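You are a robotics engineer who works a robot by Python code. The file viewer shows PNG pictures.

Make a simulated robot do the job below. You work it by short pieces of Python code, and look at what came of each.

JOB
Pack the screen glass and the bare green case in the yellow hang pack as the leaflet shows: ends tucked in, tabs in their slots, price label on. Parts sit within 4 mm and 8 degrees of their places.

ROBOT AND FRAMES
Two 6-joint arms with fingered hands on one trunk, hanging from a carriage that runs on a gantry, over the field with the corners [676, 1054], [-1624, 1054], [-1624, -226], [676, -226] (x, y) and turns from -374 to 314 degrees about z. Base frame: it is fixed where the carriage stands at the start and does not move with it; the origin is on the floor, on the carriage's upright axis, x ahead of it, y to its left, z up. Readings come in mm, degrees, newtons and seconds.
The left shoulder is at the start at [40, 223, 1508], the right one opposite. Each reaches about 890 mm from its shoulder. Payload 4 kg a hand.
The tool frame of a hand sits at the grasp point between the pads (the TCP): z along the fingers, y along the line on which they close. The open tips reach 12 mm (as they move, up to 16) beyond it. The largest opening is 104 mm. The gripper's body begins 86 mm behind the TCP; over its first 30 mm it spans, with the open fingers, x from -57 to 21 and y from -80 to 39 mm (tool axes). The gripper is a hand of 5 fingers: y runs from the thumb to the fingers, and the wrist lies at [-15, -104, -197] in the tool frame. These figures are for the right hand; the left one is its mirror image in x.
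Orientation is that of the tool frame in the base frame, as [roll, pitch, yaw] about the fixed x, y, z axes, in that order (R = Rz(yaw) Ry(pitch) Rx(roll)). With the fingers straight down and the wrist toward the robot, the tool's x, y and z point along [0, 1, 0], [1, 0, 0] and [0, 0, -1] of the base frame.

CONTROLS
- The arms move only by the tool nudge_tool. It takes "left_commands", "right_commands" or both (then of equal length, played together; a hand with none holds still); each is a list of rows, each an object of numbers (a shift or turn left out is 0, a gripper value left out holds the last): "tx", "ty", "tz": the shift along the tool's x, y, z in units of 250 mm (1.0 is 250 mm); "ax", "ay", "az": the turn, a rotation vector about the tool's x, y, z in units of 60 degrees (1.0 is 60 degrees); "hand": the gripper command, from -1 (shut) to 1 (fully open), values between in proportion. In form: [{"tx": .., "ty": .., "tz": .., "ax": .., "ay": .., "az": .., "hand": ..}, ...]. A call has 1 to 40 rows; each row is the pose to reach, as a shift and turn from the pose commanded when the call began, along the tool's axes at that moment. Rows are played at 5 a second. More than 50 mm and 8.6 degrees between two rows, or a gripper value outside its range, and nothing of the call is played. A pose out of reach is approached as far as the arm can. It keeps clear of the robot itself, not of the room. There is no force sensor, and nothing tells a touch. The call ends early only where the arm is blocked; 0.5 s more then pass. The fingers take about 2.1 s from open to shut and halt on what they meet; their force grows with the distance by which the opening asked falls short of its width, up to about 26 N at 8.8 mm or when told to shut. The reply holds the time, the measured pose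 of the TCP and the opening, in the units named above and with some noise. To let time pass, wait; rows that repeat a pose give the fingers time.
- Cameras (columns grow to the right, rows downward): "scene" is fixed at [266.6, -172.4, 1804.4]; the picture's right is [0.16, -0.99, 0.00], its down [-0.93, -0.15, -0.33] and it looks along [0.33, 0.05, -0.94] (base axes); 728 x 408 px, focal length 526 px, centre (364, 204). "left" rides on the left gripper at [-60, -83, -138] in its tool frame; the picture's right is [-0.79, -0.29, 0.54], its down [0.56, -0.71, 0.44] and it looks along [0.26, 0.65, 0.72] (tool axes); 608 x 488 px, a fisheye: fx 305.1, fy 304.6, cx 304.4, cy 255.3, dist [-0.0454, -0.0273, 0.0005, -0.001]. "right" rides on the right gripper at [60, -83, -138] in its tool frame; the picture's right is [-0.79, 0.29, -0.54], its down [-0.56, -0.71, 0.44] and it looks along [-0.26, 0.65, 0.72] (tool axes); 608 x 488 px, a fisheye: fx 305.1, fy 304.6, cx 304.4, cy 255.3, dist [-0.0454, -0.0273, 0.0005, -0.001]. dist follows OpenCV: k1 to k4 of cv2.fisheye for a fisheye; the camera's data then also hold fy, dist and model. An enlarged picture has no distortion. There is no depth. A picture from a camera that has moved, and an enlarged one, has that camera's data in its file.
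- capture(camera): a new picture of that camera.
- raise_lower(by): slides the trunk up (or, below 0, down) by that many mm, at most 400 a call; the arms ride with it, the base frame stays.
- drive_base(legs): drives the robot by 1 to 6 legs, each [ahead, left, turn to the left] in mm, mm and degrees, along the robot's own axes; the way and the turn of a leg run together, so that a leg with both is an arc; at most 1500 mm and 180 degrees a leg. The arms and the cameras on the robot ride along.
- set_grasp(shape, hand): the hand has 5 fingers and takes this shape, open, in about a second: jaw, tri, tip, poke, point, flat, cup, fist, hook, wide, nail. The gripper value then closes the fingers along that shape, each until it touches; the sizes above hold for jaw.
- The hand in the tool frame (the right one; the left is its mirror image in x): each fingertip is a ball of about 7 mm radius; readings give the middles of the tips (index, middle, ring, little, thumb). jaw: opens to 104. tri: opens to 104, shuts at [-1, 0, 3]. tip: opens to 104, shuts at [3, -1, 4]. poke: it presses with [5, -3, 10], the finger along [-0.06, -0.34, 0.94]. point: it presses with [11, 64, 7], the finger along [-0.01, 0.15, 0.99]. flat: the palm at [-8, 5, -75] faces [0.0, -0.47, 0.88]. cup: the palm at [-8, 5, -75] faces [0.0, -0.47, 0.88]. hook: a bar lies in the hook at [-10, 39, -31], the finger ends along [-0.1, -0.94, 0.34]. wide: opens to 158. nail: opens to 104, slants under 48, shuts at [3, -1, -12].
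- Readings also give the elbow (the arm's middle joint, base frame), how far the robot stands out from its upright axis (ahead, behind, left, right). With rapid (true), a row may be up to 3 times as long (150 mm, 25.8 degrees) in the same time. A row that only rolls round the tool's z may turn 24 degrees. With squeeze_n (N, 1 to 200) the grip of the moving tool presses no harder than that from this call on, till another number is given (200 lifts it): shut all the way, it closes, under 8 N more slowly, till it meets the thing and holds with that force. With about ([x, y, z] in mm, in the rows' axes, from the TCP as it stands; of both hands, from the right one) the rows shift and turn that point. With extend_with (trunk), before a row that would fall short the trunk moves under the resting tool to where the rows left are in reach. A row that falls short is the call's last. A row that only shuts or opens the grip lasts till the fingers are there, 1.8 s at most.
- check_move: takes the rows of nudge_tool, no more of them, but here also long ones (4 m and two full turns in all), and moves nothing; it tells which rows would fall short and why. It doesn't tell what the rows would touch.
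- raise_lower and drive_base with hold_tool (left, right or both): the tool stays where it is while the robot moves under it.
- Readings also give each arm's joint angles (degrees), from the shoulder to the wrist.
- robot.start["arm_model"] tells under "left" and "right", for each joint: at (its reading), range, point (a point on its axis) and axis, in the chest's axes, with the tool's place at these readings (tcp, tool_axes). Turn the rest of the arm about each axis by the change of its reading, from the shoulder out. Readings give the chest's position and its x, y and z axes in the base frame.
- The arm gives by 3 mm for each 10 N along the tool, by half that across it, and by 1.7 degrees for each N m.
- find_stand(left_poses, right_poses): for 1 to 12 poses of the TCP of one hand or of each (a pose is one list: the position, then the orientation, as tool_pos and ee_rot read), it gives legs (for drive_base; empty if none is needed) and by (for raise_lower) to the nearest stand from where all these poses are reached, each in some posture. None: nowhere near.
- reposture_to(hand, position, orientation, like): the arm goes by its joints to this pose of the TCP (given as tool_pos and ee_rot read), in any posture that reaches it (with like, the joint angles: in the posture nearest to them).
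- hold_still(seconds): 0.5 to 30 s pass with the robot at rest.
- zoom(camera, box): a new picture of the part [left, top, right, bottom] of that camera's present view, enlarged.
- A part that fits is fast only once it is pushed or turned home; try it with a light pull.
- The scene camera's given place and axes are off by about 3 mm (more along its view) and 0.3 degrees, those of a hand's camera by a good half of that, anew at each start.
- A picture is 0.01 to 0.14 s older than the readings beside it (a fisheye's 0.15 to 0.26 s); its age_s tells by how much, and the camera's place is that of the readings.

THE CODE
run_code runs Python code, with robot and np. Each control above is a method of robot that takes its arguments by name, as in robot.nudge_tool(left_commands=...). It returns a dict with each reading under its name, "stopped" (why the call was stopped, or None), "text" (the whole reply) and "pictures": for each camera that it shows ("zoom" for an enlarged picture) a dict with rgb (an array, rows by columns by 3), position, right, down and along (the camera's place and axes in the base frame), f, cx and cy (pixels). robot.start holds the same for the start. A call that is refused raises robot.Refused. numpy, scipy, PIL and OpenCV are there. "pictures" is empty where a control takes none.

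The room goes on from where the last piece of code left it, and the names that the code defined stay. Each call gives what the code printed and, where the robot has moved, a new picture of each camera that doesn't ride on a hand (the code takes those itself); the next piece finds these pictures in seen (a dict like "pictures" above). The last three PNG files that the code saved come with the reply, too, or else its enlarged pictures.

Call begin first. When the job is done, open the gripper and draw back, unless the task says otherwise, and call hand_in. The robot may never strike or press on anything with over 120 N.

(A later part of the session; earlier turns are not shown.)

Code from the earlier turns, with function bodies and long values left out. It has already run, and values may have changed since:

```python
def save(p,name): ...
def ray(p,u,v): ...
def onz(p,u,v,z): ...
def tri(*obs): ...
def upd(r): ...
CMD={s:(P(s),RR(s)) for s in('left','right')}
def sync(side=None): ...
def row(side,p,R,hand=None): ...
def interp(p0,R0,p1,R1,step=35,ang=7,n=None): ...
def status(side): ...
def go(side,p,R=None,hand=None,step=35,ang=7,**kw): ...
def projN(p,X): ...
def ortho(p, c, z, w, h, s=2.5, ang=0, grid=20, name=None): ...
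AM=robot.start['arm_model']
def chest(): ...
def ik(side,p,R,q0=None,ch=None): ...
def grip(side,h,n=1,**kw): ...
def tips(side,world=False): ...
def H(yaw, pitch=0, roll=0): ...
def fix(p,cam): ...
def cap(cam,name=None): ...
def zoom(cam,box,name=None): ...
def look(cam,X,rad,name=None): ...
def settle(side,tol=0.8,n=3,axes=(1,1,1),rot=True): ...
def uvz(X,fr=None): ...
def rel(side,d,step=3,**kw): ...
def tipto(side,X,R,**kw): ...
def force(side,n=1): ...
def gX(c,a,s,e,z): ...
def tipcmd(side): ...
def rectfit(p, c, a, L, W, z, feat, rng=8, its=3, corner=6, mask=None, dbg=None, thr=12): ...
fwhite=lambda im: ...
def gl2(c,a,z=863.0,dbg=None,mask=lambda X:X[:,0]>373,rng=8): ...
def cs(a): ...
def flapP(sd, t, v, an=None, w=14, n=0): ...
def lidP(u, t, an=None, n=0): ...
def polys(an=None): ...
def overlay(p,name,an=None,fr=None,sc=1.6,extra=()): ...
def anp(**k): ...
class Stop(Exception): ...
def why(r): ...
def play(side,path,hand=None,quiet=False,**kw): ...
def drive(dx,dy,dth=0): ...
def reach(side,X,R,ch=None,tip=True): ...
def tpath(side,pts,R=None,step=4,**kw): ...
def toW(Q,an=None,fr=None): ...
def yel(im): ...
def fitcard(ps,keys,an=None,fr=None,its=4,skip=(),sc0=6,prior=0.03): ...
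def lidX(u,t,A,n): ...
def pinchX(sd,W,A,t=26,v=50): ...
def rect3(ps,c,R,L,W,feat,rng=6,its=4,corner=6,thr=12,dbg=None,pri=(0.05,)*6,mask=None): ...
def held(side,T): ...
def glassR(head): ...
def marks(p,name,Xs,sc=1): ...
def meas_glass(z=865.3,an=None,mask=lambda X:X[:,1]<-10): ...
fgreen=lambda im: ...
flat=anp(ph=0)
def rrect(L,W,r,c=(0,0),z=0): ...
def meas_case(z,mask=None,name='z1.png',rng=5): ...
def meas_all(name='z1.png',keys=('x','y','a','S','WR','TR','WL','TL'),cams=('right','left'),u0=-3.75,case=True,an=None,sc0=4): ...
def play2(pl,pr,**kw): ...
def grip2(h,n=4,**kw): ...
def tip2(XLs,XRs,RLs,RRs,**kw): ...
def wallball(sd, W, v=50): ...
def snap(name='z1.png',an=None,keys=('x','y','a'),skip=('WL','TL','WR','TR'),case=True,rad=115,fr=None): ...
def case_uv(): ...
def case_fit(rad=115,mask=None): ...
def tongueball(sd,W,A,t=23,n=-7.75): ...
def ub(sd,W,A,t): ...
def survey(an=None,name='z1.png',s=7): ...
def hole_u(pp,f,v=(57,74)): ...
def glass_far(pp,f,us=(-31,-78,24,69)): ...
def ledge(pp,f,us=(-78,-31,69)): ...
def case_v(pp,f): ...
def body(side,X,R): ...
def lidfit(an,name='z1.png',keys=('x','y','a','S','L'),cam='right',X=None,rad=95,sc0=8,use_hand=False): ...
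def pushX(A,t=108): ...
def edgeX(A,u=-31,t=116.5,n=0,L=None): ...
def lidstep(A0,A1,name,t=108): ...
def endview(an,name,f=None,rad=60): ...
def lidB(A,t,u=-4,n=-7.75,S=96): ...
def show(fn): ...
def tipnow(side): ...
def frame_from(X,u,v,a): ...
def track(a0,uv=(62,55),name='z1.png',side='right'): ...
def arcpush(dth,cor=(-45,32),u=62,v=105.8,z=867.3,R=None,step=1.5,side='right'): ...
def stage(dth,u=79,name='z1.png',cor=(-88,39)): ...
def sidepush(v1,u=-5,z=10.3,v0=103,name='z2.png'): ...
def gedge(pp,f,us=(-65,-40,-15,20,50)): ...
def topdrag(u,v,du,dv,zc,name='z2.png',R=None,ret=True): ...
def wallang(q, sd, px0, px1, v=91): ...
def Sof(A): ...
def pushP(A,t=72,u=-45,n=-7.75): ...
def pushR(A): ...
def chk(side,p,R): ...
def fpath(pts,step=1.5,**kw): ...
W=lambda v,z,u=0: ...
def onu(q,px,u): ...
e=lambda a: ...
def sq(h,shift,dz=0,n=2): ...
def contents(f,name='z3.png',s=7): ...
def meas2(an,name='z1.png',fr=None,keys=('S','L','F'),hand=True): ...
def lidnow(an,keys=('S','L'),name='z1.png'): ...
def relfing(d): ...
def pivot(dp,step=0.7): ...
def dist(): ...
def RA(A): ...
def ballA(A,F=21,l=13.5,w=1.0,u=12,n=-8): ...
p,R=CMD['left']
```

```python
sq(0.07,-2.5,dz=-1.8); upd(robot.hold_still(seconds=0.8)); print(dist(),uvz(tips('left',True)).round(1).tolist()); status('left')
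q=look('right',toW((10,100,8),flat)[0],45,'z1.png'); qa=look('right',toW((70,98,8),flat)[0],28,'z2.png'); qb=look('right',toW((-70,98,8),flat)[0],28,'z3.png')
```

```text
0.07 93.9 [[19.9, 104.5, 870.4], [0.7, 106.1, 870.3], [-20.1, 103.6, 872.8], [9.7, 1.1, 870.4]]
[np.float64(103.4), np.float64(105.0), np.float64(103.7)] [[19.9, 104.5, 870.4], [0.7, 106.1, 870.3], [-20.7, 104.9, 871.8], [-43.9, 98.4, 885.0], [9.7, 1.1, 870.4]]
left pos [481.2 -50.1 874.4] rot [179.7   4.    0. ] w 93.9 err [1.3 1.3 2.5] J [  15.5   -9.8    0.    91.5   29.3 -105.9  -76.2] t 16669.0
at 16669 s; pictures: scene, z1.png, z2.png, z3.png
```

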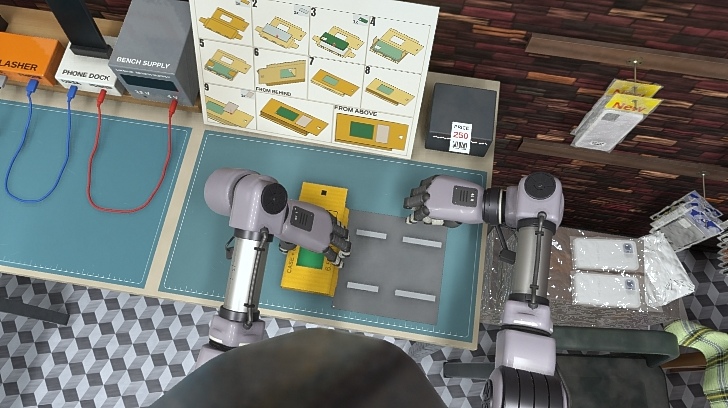

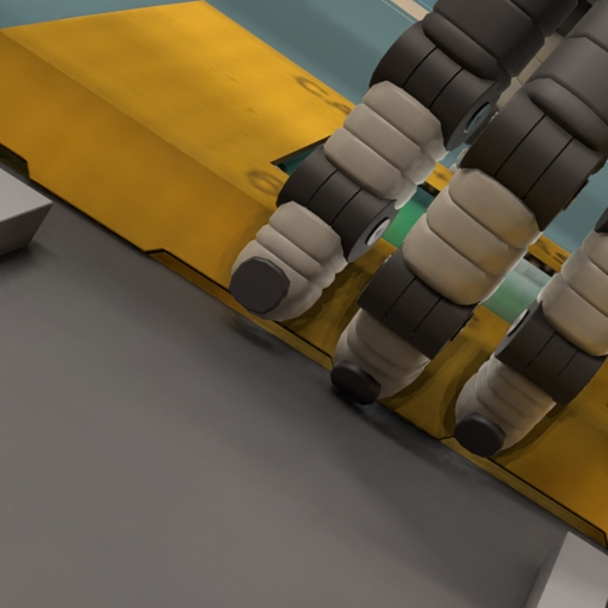

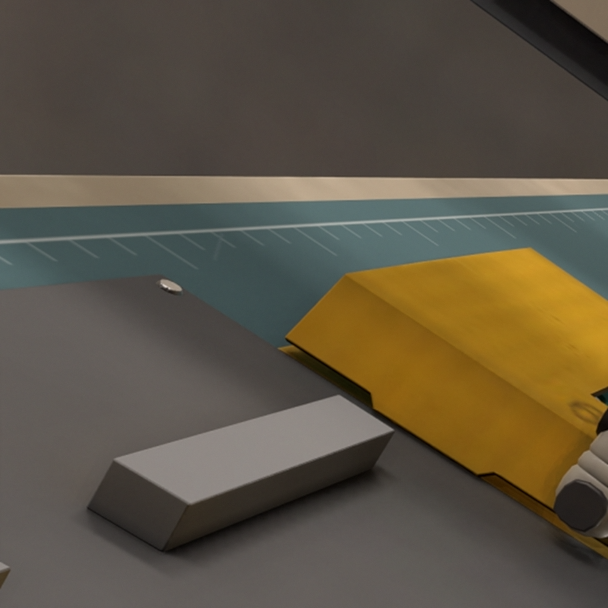

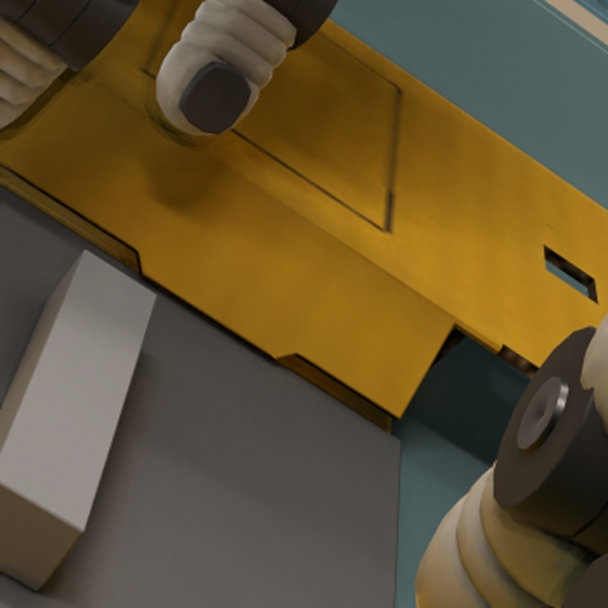

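```python
p,R=CMD['left']; go('left',p+[0,1.0,7.0],R,step=0.5); upd(robot.hold_still(seconds=0.5)); print(dist(),uvz(tips('left',True)).round(1).tolist())
q=look('right',toW((10,100,8),flat)[0],45,'z1.png'); qa=look('right',toW((70,98,8),flat)[0],28,'z2.png'); q2=look('left',toW((10,50,12),flat)[0],80,'z3.png')
```

```text
left pos [481.2 -49.5 880. ] rot [-179.7    4.1    0. ] w 92.0 err [1.3 0.9 1.1] J [  15.6  -10.1    0.    92.3   28.5 -106.8  -75.8] t 16672.5
[np.float64(98.6), np.float64(99.3), np.float64(98.5)] [[20.6, 101.4, 876.6], [0.8, 102.2, 874.0], [-19.2, 101.5, 878.0], [-43.5, 98.4, 889.4], [10.1, 2.8, 875.5]]
at 16673 s; pictures: scene, z1.png, z2.png, z3.png
```

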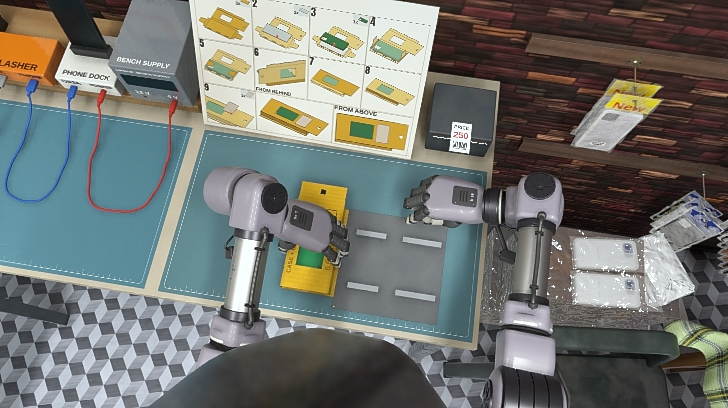

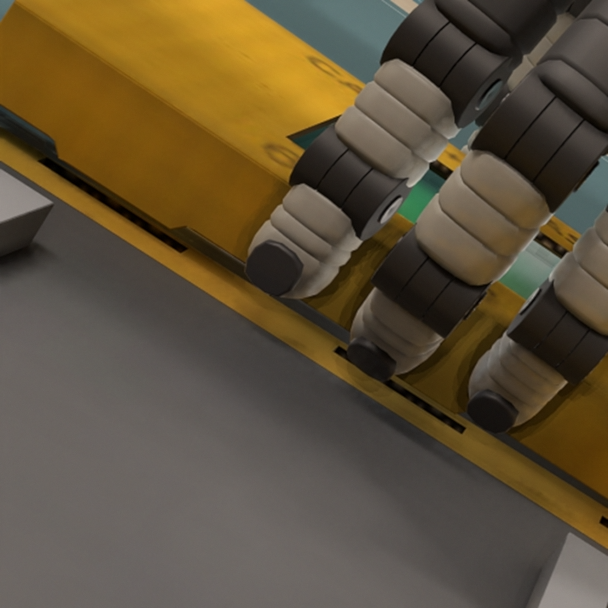

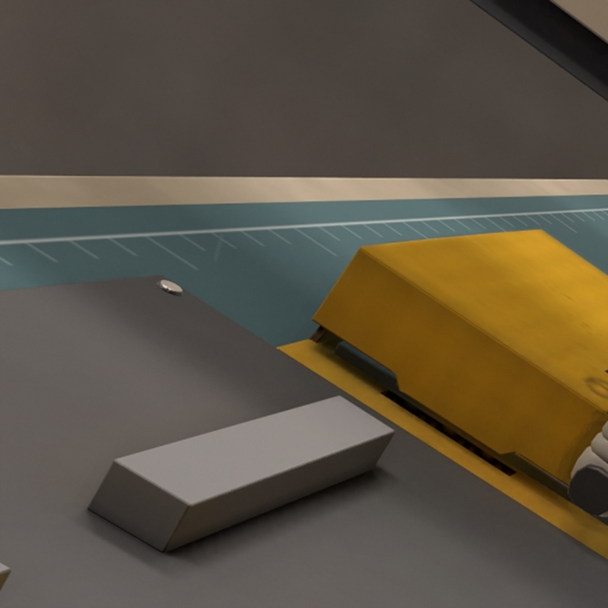

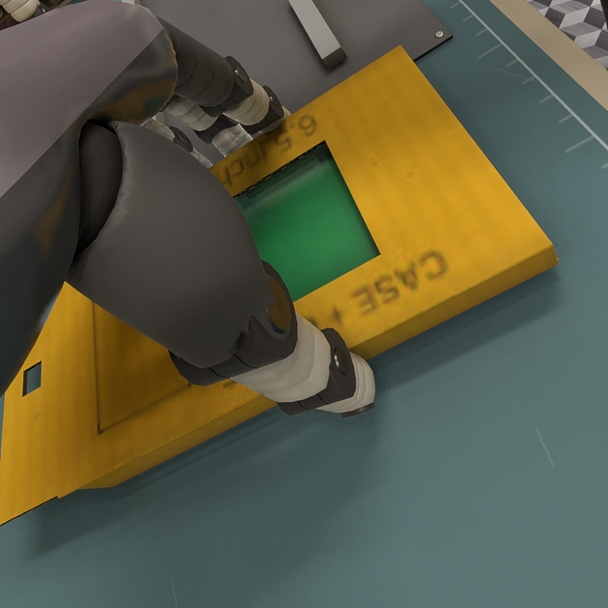

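```python
ps=look('scene',toW((55,90,8),flat)[0],40,'z1.png')
qa=look('right',toW((66,93,8),flat)[0],20,'z2.png'); qb=look('right',toW((-68,93,8),flat)[0],24,'z3.png')
```

```text
at 16673 s; pictures: z1.png, z2.png, z3.png
```

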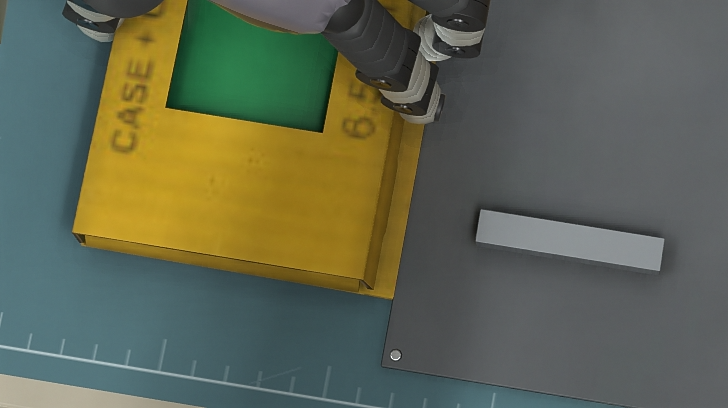

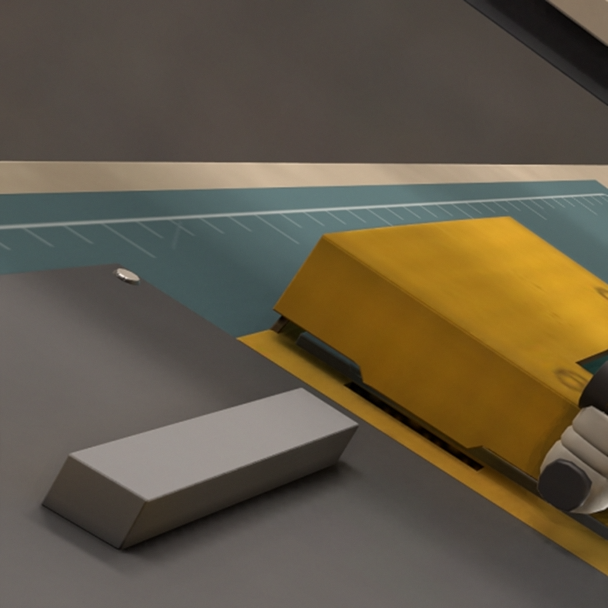

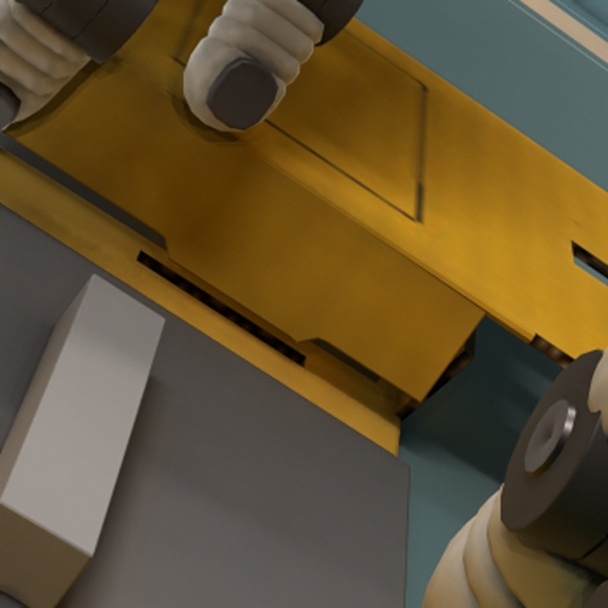

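```python
p,R=CMD['left']; go('left',p+[0,0.8,-4.0],R,step=0.5); upd(robot.hold_still(seconds=0.5)); print(dist(),uvz(tips('left',True)).round(1).tolist())
qa=look('right',toW((66,93,8),flat)[0],20,'z1.png')
sq(0.02,-1.8,dz=0.5); upd(robot.hold_still(seconds=0.8)); print(dist(),uvz(tips('left',True)).round(1).tolist()); status('left')
qa=look('right',toW((66,93,8),flat)[0],20,'z2.png'); ps=look('scene',toW((55,90,8),flat)[0],40,'z3.png')
```

```text
left pos [479.9 -47.8 876.6] rot [-179.8    4.1    0. ] w 91.9 err [0.  1.8 1.7] J [  15.5   -9.9    0.    91.8   28.8 -106.3  -76.1] t 16675.3
[np.float64(98.6), np.float64(99.3), np.float64(99.4)] [[21.9, 99.8, 873.3], [2.0, 100.6, 870.7], [-18.5, 100.8, 873.4], [-42.2, 96.8, 886.1], [11.4, 1.2, 872.0]]
0.02 92.0 [[20.1, 99.2, 872.9], [0.2, 100.0, 870.3], [-20.3, 100.2, 873.0], [9.4, 0.7, 871.6]]
[np.float64(97.9), np.float64(98.6), np.float64(98.7)] [[19.8, 98.8, 872.9], [-0.1, 99.6, 870.3], [-20.6, 99.8, 873.0], [-44.3, 95.9, 885.7], [9.2, 1.0, 872.5]]
left pos [482.1 -46.8 876.2] rot [-179.8    4.1   -0.1] w 91.0 err [2.3 1.  1.8] J [  15.6   -9.7    0.    91.6   28.9 -106.3  -76.2] t 16677.5
at 16678 s; pictures: scene, z1.png, z2.png, z3.png
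```

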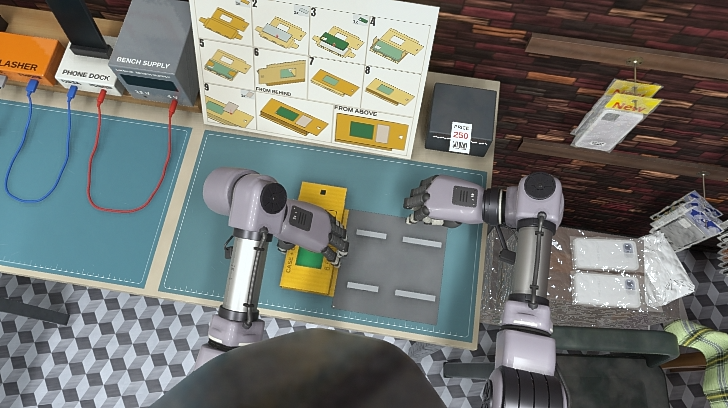

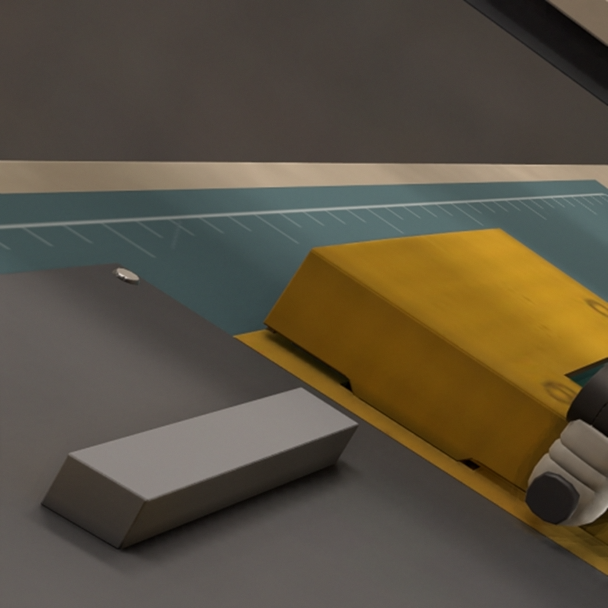

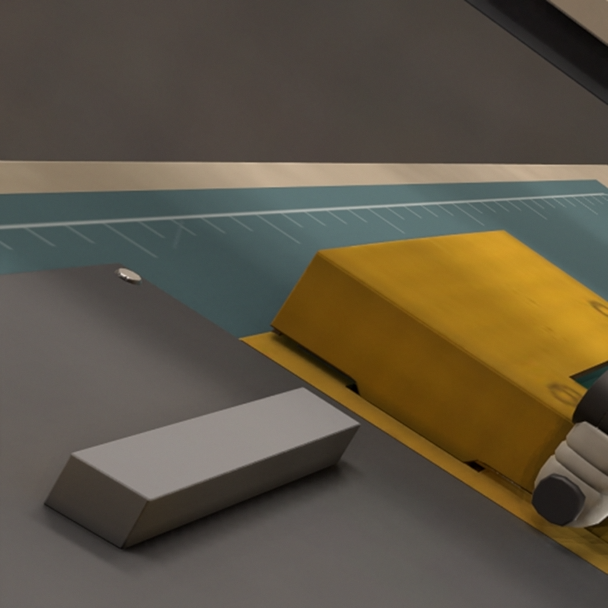

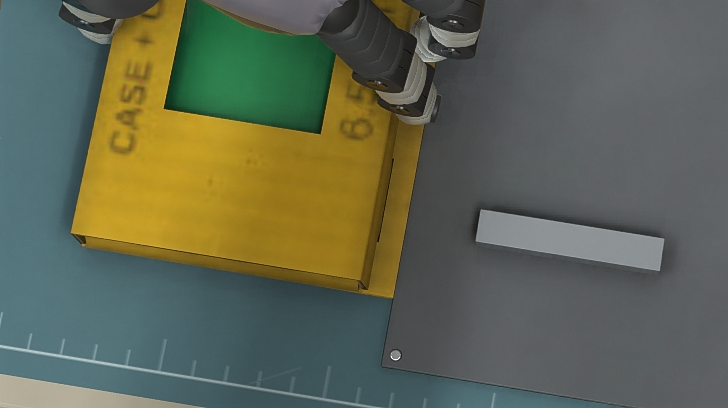

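```python
p,R=CMD['left']; go('left',p+[0,0,-2.5],R,step=0.5); upd(robot.hold_still(seconds=0.5)); print(dist(),uvz(tips('left',True)).round(1).tolist())
qa=look('right',toW((60,93,5),flat)[0],20,'z1.png'); qb=look('right',toW((-62,93,5),flat)[0],24,'z2.png'); qc=look('right',toW((-15,93,8),flat)[0],35,'z3.png')
```

```text
left pos [482.3 -46.6 874.1] rot [179.6   3.8  -0.2] w 91.3 err [2.5 1.2 2.2] J [  15.5   -9.3    0.    91.7   29.9 -105.9  -76.2] t 16679.1
[np.float64(98.1), np.float64(98.8), np.float64(98.9)] [[19.6, 98.6, 871.3], [-0.3, 99.5, 868.9], [-20.8, 99.7, 871.7], [-44.4, 95.6, 884.5], [8.3, 0.6, 870.2]]
at 16680 s; pictures: scene, z1.png, z2.png, z3.png
```

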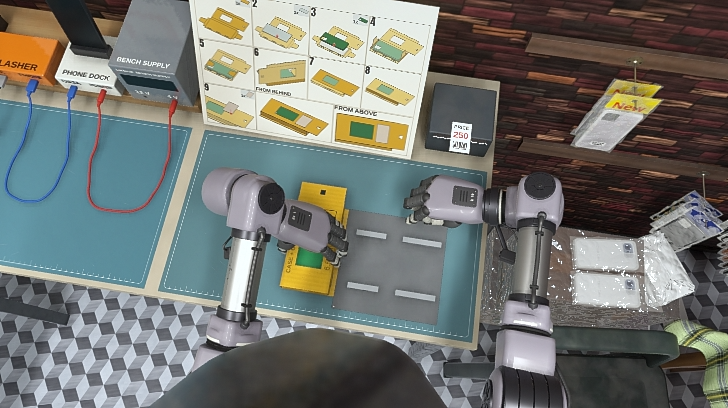

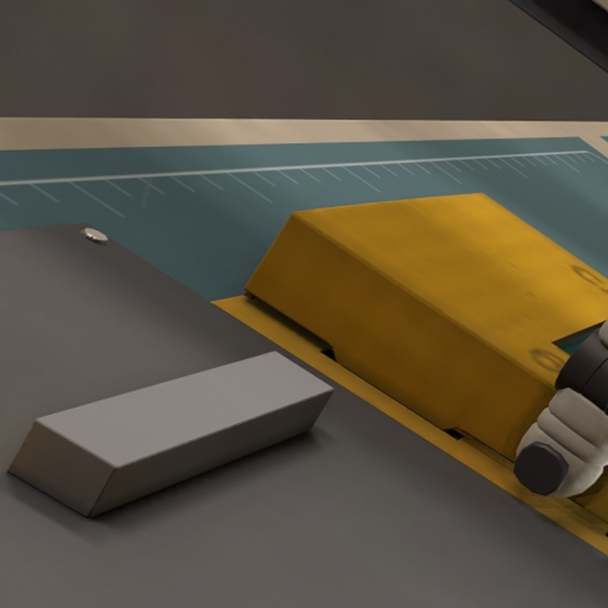

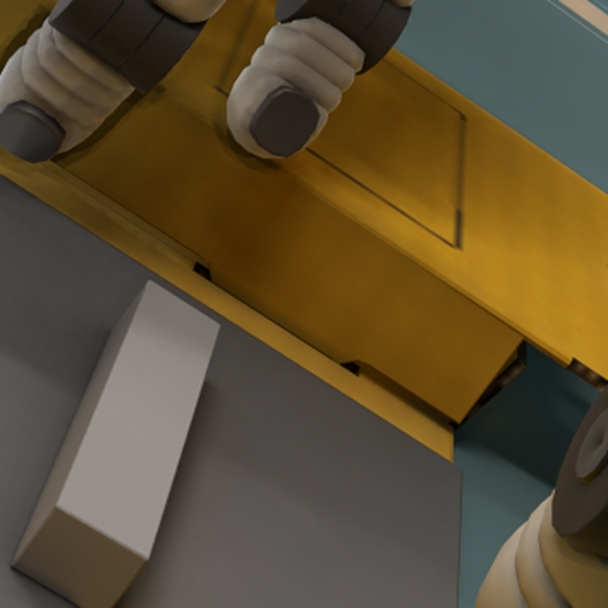

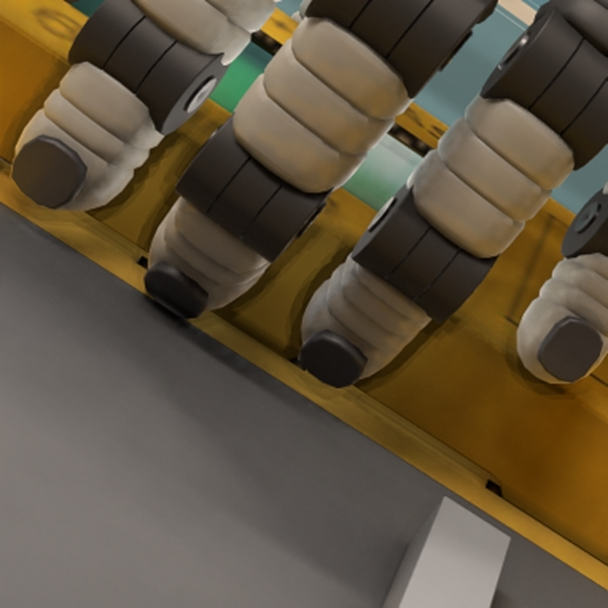

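```python
p,R=CMD['left']; go('left',p+[0,0,-2.0],R,step=0.5); upd(robot.hold_still(seconds=1.0)); print(dist(),uvz(tips('left',True)).round(1).tolist())
qa=look('right',toW((60,93,5),flat)[0],20,'z1.png')
sq(0.14,0.5); sq(0.3,0); upd(robot.hold_still(seconds=1.0))
p,R=CMD['left']; go('left',p+[0,0,40],H(-90,5,0),step=3); upd(robot.hold_still(seconds=1.0))
qa=look('right',toW((60,93,5),flat)[0],20,'z2.png'); qc=look('right',toW((-4,80,8),flat)[0],100,'z3.png')
```

```text
left pos [482.5 -46.5 873.7] rot [179.4   3.7  -0.2] w 91.4 err [2.7 1.3 3.8] J [  15.5   -9.1    0.    91.6   30.3 -105.8  -76.3] t 16681.0
[np.float64(98.3), np.float64(99.0), np.float64(99.1)] [[19.4, 98.5, 871.0], [-0.5, 99.4, 868.6], [-21.0, 99.6, 871.4], [-44.6, 95.5, 884.3], [8.6, 0.3, 869.3]]
0.14 93.4 [[20.7, 100.8, 870.1], [0.8, 99.5, 869.8], [-19.6, 100.5, 872.0], [10.8, -1.7, 869.8]]
0.3 95.4 [[19.7, 97.2, 870.0], [-0.5, 99.5, 870.0], [-21.7, 99.0, 870.1], [9.3, -9.5, 870.7]]
left pos [480.8 -48.4 911.4] rot [175.4   0.1   0.2] w 98.2 err [ 1.  -0.1  1.5] J [  13.7   -7.8    0.   100.4   36.1 -107.8  -73.5] t 16692.8
at 16694 s; pictures: scene, z1.png, z2.png, z3.png
```

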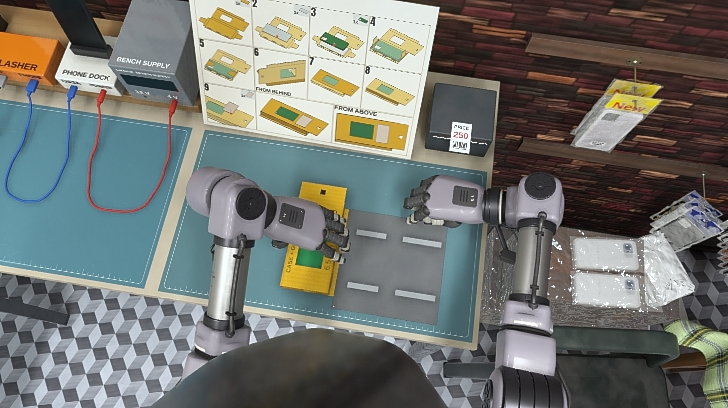

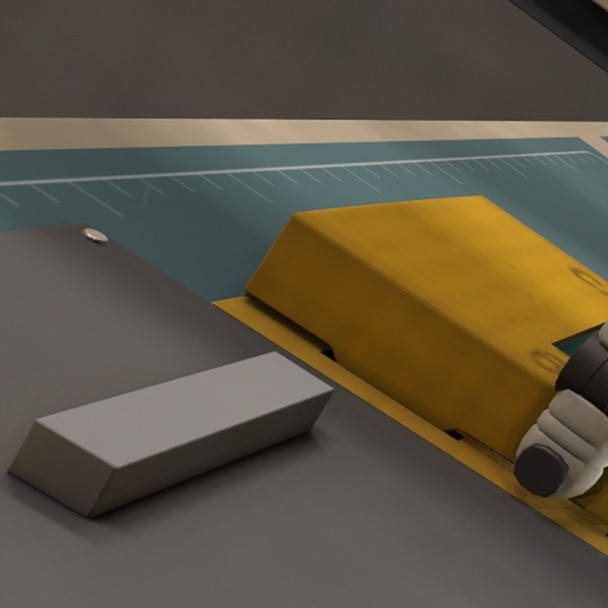

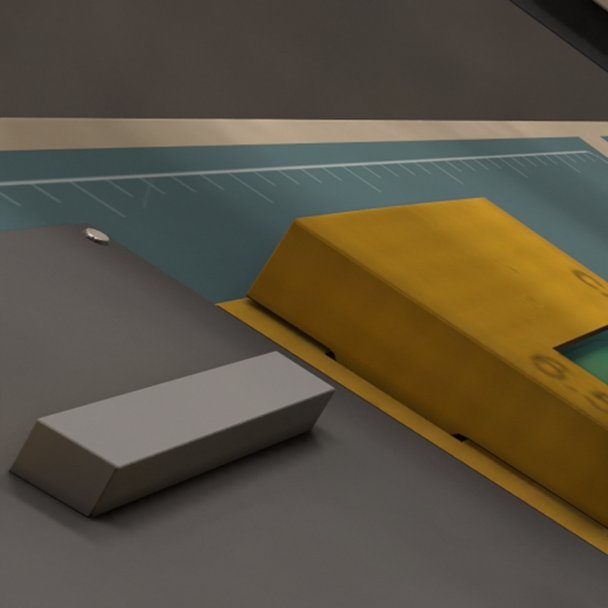

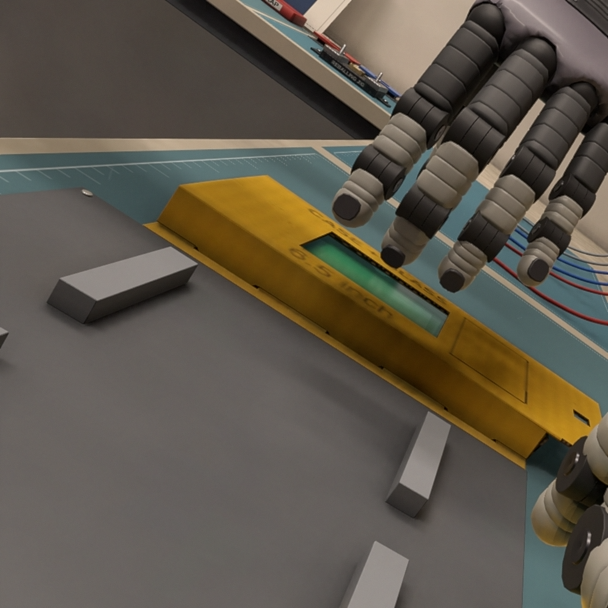

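```python
grip('left',0.1,3); FB=np.array([0,51,4.0]); LH=H(-90,0,-3)
fpath([W(86,45,2)],step=5); fpath([W(86,28,2)],step=2); fpath([W(86,19.5,2)],step=0.7); upd(robot.hold_still(seconds=1.0)); status('left'); print(uvz(tips('left',True)).round(1).tolist())
qa=look('right',toW((60,93,5),flat)[0],20,'z1.png')
fpath([W(86,30,2)],step=1); fpath([(W(60,75,2),H(-90,14,0))],step=6); fpath([(W(-60,120,2),H(-90,28,0))],step=12)
upd(robot.hold_still(seconds=2.0))
d,f=snap('z2.png',keys=('x','y','a','S','L','F'),an=anp(S=90,L=90,F=88,WR=90,TR=90,WL=84,TL=96),case=False,rad=110)
qa=look('right',toW((60,93,5),flat)[0],20,'z3.png')
```

```text
left pos [489.8 -32.6 909.4] rot [-179.9    3.3   -0.1] w 88.4 err [ 0.3  0.9 -1.1] J [  17.4   -7.8    0.    96.    31.9 -111.   -73. ] t 16696.1
left pos [490.2 -30.5 893.5] rot [-179.8    3.3   -0.1] w 88.4 err [0.7 3.  0. ] J [  17.    -7.3    0.    93.5   31.8 -108.5  -74.7] t 16698.3
left pos [491.9 -33.9 889.8] rot [179.1   3.   -0.6] w 88.2 err [ 2.4 -0.4  4.8] J [  17.1   -7.     0.    92.5   32.9 -107.5  -75.4] t 16701.3
left pos [491.5 -33.1 891.3] rot [179.    3.1  -0.5] w 88.9 err [2.  0.4 6.3] J [  17.    -6.9    0.    92.7   33.1 -107.4  -75.3] t 16702.3
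[[9.9, 84.3, 888.7], [-10.1, 84.4, 887.8], [-29.8, 86.1, 889.9], [-53.1, 83.3, 903.6], [-0.8, -17.7, 887.4]]
left pos [488.8 -33.1 896.8] rot [-179.8    3.2   -0.2] w 89.0 err [-0.7  0.4  1.3] J [  17.1   -7.7    0.    93.9   31.5 -108.8  -74.5] t 16704.7
left pos [489.4  -6.1 929.2] rot [166.3   0.2  -0.3] w 89.0 err [0.2 2.  1.2] J [  14.6    6.2    0.   100.    59.4 -103.7  -69.1] t 16706.6
left pos [489.1 108.  961.4] rot [152.2   0.1   0. ] w 89.0 err [ 0.3 -0.4  0.3] J [ 15.   31.6   0.   89.7  96.7 -95.4 -76. ] t 16709.4
fit [492.   -0.1] -89.98 {'ph': 0.0, 'S': 80.6, 'L': 97.4, 'F': 77.0, 'WR': 90.0, 'TR': 90.0, 'WL': 84.0, 'TL': 96.0, 'tilt': 0.0} n 66 med 0.17
at 16711 s; pictures: scene, z1.png, z2.png, z3.png
```

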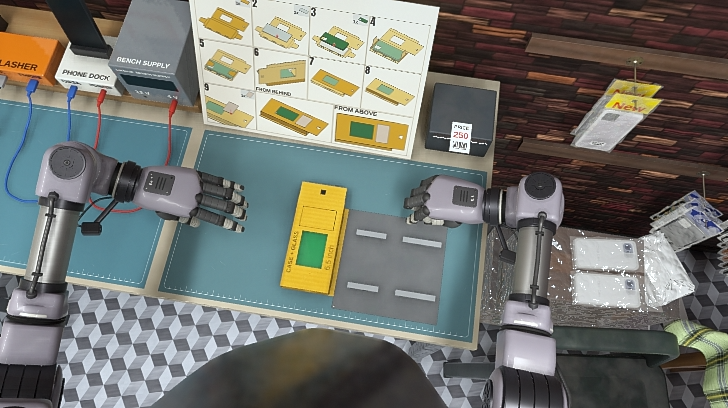

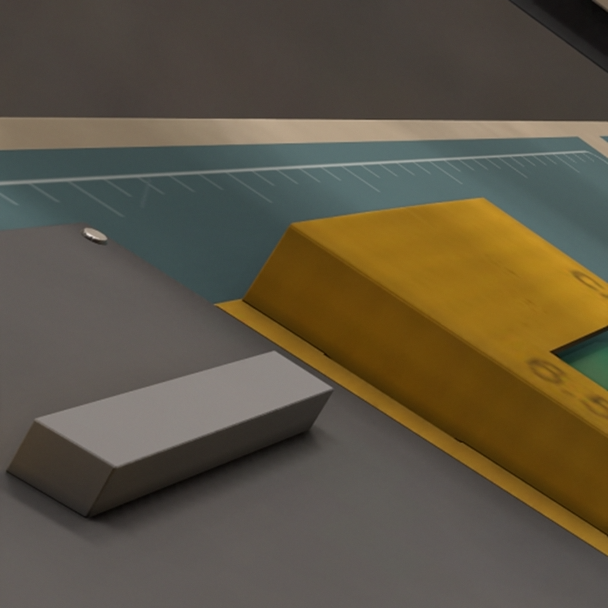

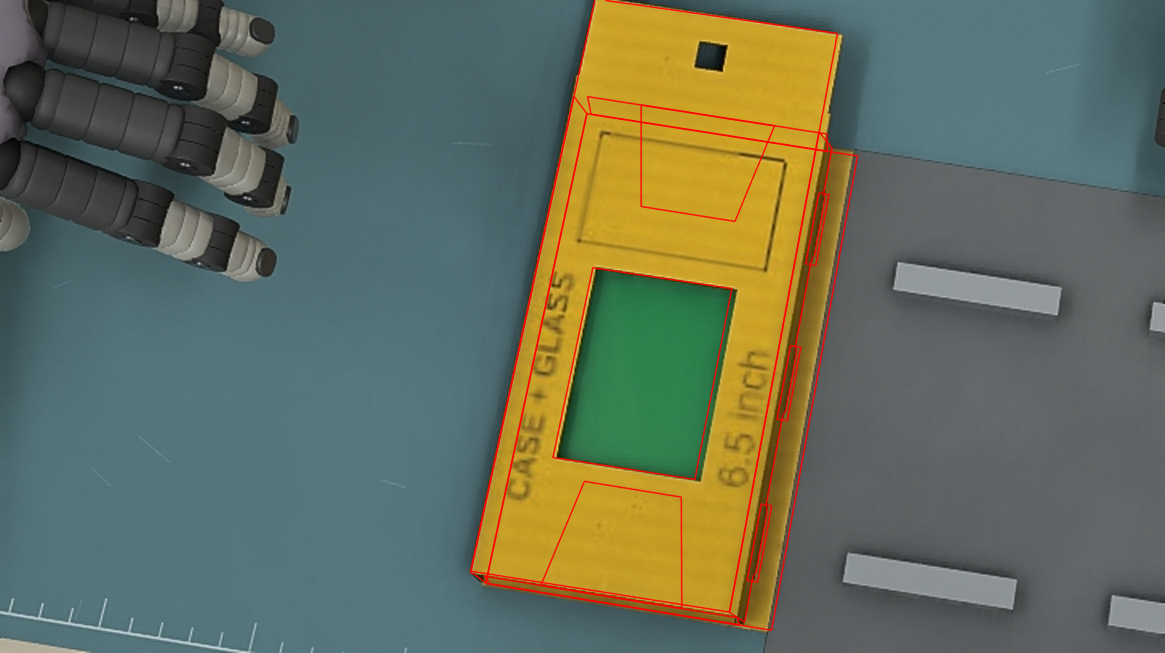

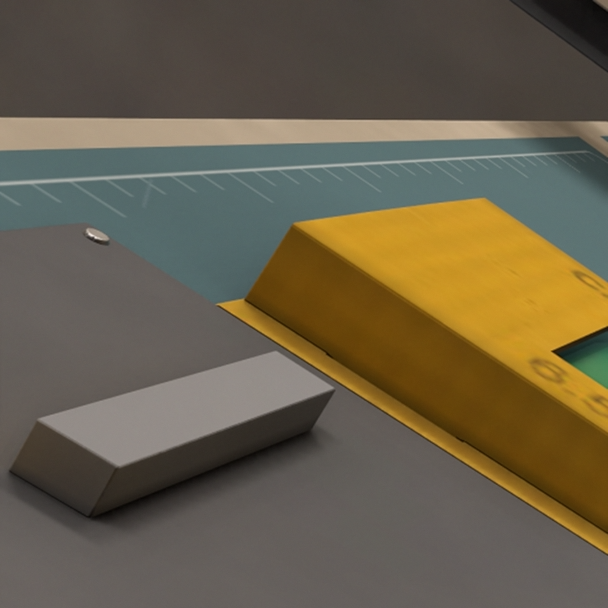

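```python
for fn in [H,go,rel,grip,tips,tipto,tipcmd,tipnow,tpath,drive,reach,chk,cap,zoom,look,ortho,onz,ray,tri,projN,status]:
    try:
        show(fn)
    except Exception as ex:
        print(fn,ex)
p=cap('scene')
from PIL import Image
Image.fromarray(p['rgb']).resize((1456,816),Image.LANCZOS).save('scene.png')
```

```text
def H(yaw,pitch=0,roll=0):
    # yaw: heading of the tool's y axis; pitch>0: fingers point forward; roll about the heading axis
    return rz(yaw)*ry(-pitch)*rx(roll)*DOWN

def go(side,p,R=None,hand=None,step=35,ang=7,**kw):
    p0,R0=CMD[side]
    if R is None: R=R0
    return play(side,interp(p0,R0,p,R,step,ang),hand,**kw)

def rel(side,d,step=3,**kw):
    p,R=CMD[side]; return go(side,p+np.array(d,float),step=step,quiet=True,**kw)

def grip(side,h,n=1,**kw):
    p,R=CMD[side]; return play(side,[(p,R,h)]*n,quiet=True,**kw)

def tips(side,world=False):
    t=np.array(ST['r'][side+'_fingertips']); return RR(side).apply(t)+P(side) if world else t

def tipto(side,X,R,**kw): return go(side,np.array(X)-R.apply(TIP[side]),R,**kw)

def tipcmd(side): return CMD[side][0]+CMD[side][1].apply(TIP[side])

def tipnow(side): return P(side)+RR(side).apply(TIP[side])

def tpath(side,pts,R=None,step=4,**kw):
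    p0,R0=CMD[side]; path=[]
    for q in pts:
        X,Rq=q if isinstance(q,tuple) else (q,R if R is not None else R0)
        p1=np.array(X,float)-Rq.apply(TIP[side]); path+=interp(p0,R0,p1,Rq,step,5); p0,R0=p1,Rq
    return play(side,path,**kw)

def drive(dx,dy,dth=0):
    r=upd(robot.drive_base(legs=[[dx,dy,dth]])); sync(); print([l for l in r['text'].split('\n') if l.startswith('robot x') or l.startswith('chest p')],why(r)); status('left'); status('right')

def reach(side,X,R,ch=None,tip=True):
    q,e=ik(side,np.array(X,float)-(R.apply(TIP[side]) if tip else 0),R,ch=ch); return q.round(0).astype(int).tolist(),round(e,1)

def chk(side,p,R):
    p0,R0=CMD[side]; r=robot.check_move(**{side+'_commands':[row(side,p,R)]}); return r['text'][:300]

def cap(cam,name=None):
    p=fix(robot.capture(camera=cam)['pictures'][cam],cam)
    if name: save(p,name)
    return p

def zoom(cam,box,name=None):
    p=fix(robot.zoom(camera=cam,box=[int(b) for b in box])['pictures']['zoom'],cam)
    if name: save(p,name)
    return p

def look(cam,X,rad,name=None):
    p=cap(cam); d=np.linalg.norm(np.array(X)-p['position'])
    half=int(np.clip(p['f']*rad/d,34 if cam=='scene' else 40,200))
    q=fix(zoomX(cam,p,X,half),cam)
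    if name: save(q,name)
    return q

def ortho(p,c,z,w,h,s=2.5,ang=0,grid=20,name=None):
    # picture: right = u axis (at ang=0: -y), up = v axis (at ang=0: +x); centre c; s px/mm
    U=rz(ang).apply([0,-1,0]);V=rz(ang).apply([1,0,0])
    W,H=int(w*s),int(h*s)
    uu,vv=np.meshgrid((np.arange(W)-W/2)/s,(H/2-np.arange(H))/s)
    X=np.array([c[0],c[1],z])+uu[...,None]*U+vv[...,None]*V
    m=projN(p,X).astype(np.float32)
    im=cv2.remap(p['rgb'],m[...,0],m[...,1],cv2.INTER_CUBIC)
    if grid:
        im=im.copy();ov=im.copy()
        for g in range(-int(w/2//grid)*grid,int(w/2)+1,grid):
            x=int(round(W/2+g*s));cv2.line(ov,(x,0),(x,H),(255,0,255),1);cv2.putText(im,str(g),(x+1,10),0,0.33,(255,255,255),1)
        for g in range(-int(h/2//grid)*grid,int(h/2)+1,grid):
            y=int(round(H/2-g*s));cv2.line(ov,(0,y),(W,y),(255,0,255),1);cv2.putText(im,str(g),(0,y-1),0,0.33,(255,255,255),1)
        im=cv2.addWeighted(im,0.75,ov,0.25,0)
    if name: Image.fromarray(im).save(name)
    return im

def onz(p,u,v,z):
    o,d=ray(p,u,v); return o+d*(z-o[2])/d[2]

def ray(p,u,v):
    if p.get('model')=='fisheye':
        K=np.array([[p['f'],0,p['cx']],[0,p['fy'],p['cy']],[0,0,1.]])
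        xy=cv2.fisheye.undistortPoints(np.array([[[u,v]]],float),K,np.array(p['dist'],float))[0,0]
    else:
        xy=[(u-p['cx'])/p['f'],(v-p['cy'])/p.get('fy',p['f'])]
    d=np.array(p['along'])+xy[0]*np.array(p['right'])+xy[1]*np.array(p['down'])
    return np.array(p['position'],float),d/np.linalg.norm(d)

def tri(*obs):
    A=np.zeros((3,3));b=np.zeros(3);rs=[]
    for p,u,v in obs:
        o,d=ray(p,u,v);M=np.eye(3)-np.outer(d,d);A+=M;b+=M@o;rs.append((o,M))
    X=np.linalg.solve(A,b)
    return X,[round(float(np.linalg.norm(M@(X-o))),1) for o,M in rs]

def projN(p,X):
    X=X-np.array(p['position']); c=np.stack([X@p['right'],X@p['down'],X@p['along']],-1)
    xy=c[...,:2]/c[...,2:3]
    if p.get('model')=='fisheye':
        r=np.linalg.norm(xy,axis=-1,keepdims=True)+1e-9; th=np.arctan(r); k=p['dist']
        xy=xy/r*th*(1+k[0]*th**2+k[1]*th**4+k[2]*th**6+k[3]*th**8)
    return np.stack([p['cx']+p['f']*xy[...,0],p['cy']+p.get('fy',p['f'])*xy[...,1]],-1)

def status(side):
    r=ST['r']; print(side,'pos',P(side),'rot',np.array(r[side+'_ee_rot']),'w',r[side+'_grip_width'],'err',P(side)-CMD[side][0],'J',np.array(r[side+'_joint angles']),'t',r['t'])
at 16711 s; pictures: scene.png
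```

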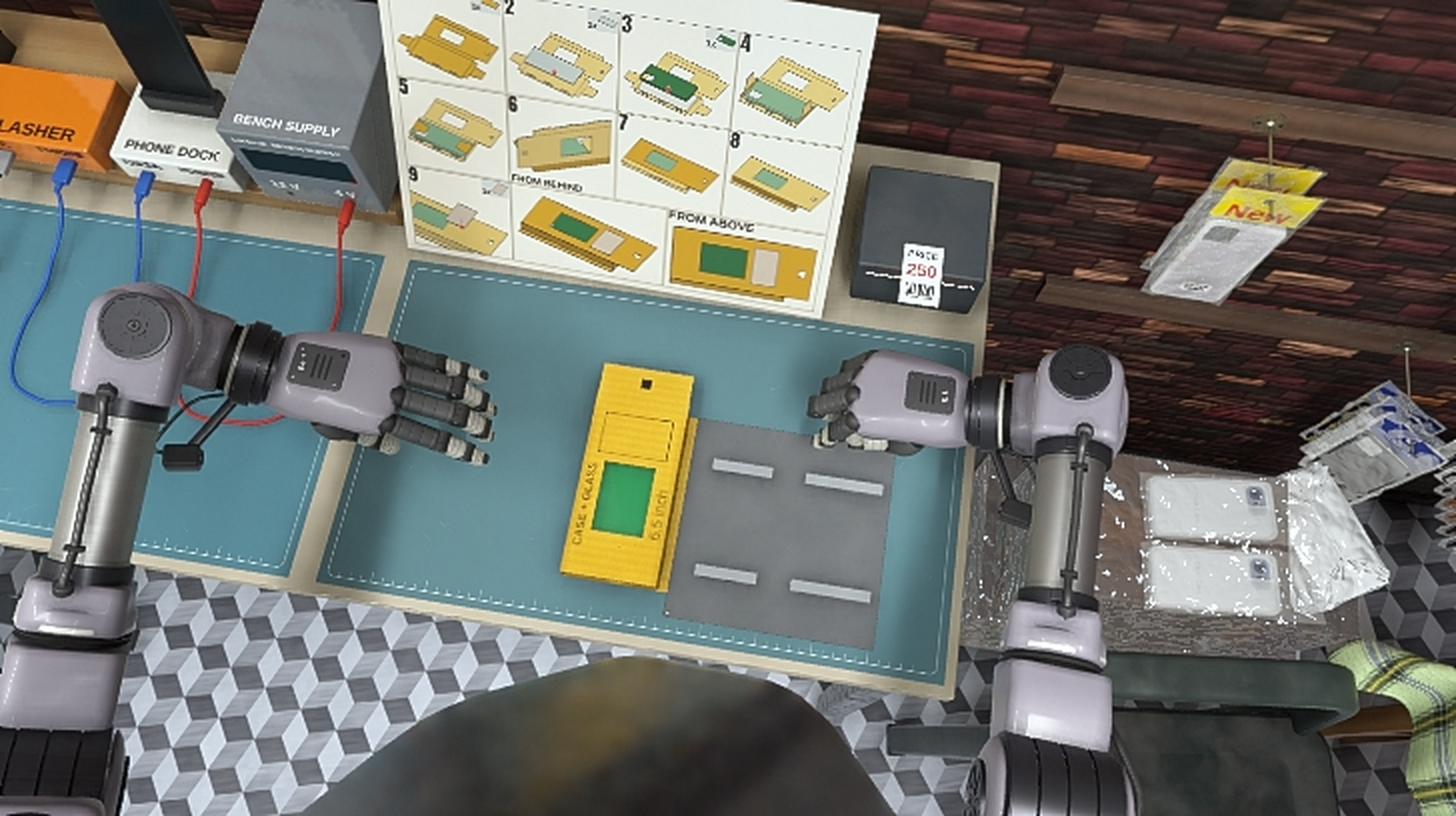

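```python
z1=zoom('scene',[415,75,510,170],'disp.png')
z2=zoom('scene',[195,75,420,165],'leaf.png')
z3=zoom('scene',[255,175,375,305],'lid.png')
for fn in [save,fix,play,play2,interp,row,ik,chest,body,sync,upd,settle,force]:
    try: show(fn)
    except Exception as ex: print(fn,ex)
```

```text
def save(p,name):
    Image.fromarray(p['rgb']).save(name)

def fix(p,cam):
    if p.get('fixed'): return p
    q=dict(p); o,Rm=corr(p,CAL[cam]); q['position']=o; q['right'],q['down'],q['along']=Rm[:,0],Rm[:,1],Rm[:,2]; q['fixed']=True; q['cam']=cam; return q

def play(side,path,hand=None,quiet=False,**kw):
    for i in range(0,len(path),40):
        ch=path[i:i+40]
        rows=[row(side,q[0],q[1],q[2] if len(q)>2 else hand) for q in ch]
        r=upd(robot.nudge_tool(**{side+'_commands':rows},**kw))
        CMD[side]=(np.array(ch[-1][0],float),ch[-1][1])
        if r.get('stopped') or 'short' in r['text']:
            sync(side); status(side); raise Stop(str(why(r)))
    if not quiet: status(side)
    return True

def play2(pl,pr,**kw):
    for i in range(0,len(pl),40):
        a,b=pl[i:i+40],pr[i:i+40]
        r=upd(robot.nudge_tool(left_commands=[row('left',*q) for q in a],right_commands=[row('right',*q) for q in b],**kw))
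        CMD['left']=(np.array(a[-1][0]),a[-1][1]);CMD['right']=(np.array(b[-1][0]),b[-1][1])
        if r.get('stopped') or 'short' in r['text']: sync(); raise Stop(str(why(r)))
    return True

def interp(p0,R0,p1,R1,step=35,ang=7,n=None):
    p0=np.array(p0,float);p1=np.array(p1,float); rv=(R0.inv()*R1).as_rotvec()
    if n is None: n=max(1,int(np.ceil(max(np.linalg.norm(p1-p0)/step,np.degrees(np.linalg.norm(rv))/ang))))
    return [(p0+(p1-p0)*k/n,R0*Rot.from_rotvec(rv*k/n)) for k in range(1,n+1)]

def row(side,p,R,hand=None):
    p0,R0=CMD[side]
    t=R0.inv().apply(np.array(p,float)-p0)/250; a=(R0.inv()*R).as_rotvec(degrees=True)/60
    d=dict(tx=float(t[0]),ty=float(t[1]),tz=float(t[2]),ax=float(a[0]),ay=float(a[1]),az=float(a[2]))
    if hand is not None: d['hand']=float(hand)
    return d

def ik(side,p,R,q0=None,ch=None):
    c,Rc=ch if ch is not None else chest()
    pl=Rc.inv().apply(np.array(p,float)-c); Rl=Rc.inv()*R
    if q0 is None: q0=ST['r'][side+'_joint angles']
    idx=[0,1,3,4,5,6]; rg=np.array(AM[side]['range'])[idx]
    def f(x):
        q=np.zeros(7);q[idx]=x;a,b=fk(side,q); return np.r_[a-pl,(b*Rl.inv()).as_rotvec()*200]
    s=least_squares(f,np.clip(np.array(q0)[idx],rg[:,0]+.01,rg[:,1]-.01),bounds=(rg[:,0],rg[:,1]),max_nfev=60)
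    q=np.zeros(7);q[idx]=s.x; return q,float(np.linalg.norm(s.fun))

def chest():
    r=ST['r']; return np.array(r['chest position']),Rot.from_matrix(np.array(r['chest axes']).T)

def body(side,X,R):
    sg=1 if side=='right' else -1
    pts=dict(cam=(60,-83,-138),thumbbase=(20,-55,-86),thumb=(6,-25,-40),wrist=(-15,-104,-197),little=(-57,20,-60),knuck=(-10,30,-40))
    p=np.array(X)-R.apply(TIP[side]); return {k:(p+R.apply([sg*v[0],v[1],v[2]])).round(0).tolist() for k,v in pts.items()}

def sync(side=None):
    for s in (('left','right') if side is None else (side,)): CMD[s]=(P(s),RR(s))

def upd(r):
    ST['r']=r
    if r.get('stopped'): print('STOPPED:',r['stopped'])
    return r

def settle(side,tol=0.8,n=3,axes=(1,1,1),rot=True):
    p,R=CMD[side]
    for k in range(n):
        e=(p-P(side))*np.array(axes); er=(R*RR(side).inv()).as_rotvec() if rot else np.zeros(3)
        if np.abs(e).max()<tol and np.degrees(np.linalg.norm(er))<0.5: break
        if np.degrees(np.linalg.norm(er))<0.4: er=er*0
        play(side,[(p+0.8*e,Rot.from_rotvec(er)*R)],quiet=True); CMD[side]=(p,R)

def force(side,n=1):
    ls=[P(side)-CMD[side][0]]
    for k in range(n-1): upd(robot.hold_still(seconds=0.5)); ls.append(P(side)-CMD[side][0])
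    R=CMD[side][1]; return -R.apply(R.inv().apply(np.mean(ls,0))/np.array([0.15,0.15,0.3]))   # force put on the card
at 16711 s; pictures: disp.png, leaf.png, lid.png
```

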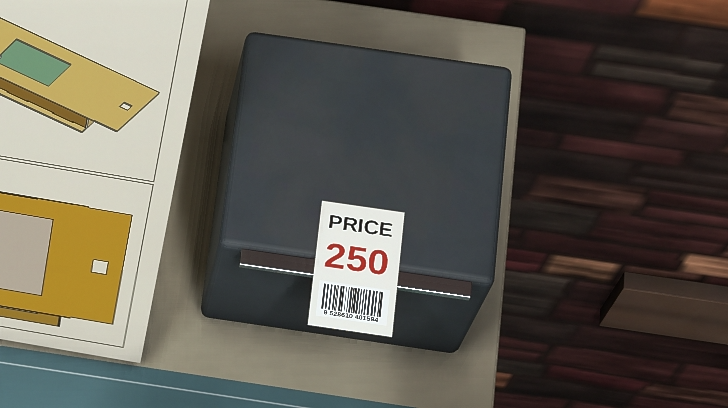

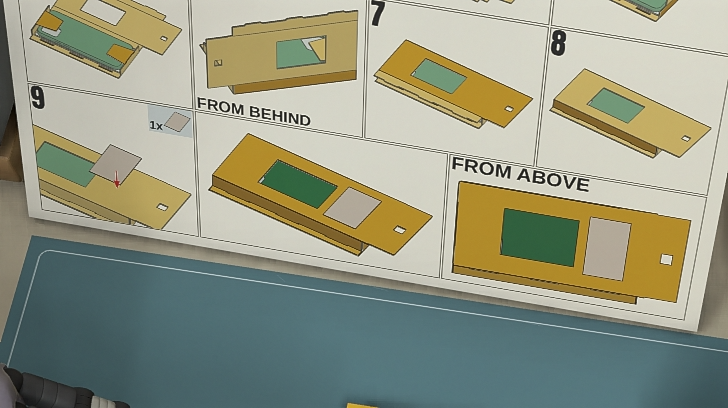

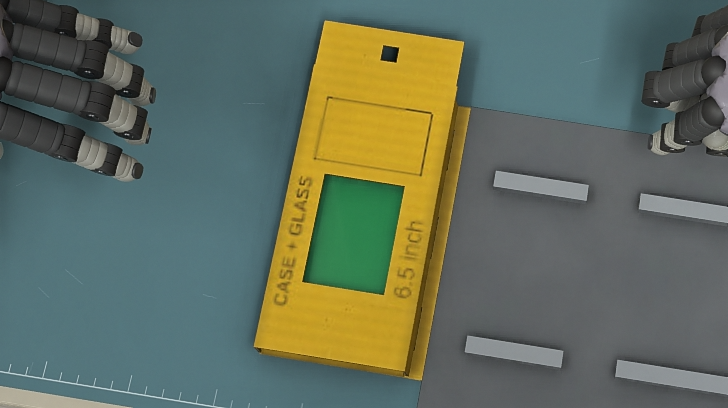

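```python
go('right',CMD['right'][0]+[-20,-20,90],quiet=True)
go('left',CMD['left'][0]+[-20,20,50],quiet=True)
status('left');status('right')
drive(30,130,0)
print(chest())
for X,R in [((600,-290,1000),H(0,30)),((650,-290,980),H(0,45)),((700,-285,940),H(0,50)),((700,-285,940),H(0,60)),((700,-285,940),H(45,50)),((700,-285,940),H(90,50)),((546,-75,892),H(90,40)),((546,-75,892),H(90,55))]:
    print(X,reach('right',X,R,tip=False))
print(AM['right']['range'])
```

```text
left pos [ 468.7  128.3 1014.1] rot [152.5   0.2   0. ] w 89.0 err [-0.1 -0.1  3. ] J [ 12.   41.1   0.   98.6 106.2 -91.7 -70.2] t 16713.3
right pos [ 549.2 -237.6  995.8] rot [ 143.9    0.  -179.9] w 0.2 err [-0.6 -1.3 -1.6] J [ 26.8   6.1   0.   83.1  80.6 -97.7 -71.4] t 16713.3
['robot x, y, heading: [62.8, -16.3, -1.1]', 'chest position: [62.3, -15.5, 1366.1]'] []
left pos [ 501.8  255.9 1013.4] rot [152.4   0.2   0.1] w 89.0 err [0. 0. 0.] J [ 12.1  41.    0.   98.4 106.3 -91.8 -70.3] t 16714.8
right pos [ 582.  -109.4  994.8] rot [ 144.     0.1 -179.7] w 0.2 err [0. 0. 0.] J [ 26.8   6.1   0.   83.1  80.6 -97.7 -71.4] t 16714.8
(array([  62.3,  -15.5, 1366.1]), Rotation.from_matrix(array([[ 1.,  0., -0.],
                            [-0.,  1., -0.],
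                            [ 0.,  0.,  1.]])))
(600, -290, 1000) ([-2, -1, 0, 116, 1, -47, -2], 0.0)
(650, -290, 980) ([0, -1, 0, 101, 3, -19, -4], 0.0)
(700, -285, 940) ([8, -1, 0, 83, 14, -4, -16], 0.0)
(700, -285, 940) ([6, 8, 0, 89, 96, -1, -88], 9.6)
(700, -285, 940) ([26, 22, 0, 59, 108, -57, -91], 0.0)
(700, -285, 940) ([54, 20, 0, 22, 89, -95, -108], 69.3)
(546, -75, 892) ([21, 2, 0, 71, 79, -92, -88], 0.0)
(546, -75, 892) ([27, 5, 0, 51, 96, -95, -102], 0.0)
[[-66.0, 170.0], [-23.0, 147.0], [0.0, 0.0], [2.0, 144.0], [-164.0, 164.0], [-115.0, 115.0], [-172.0, 172.0]]
at 16715 s; pictures: scene
```

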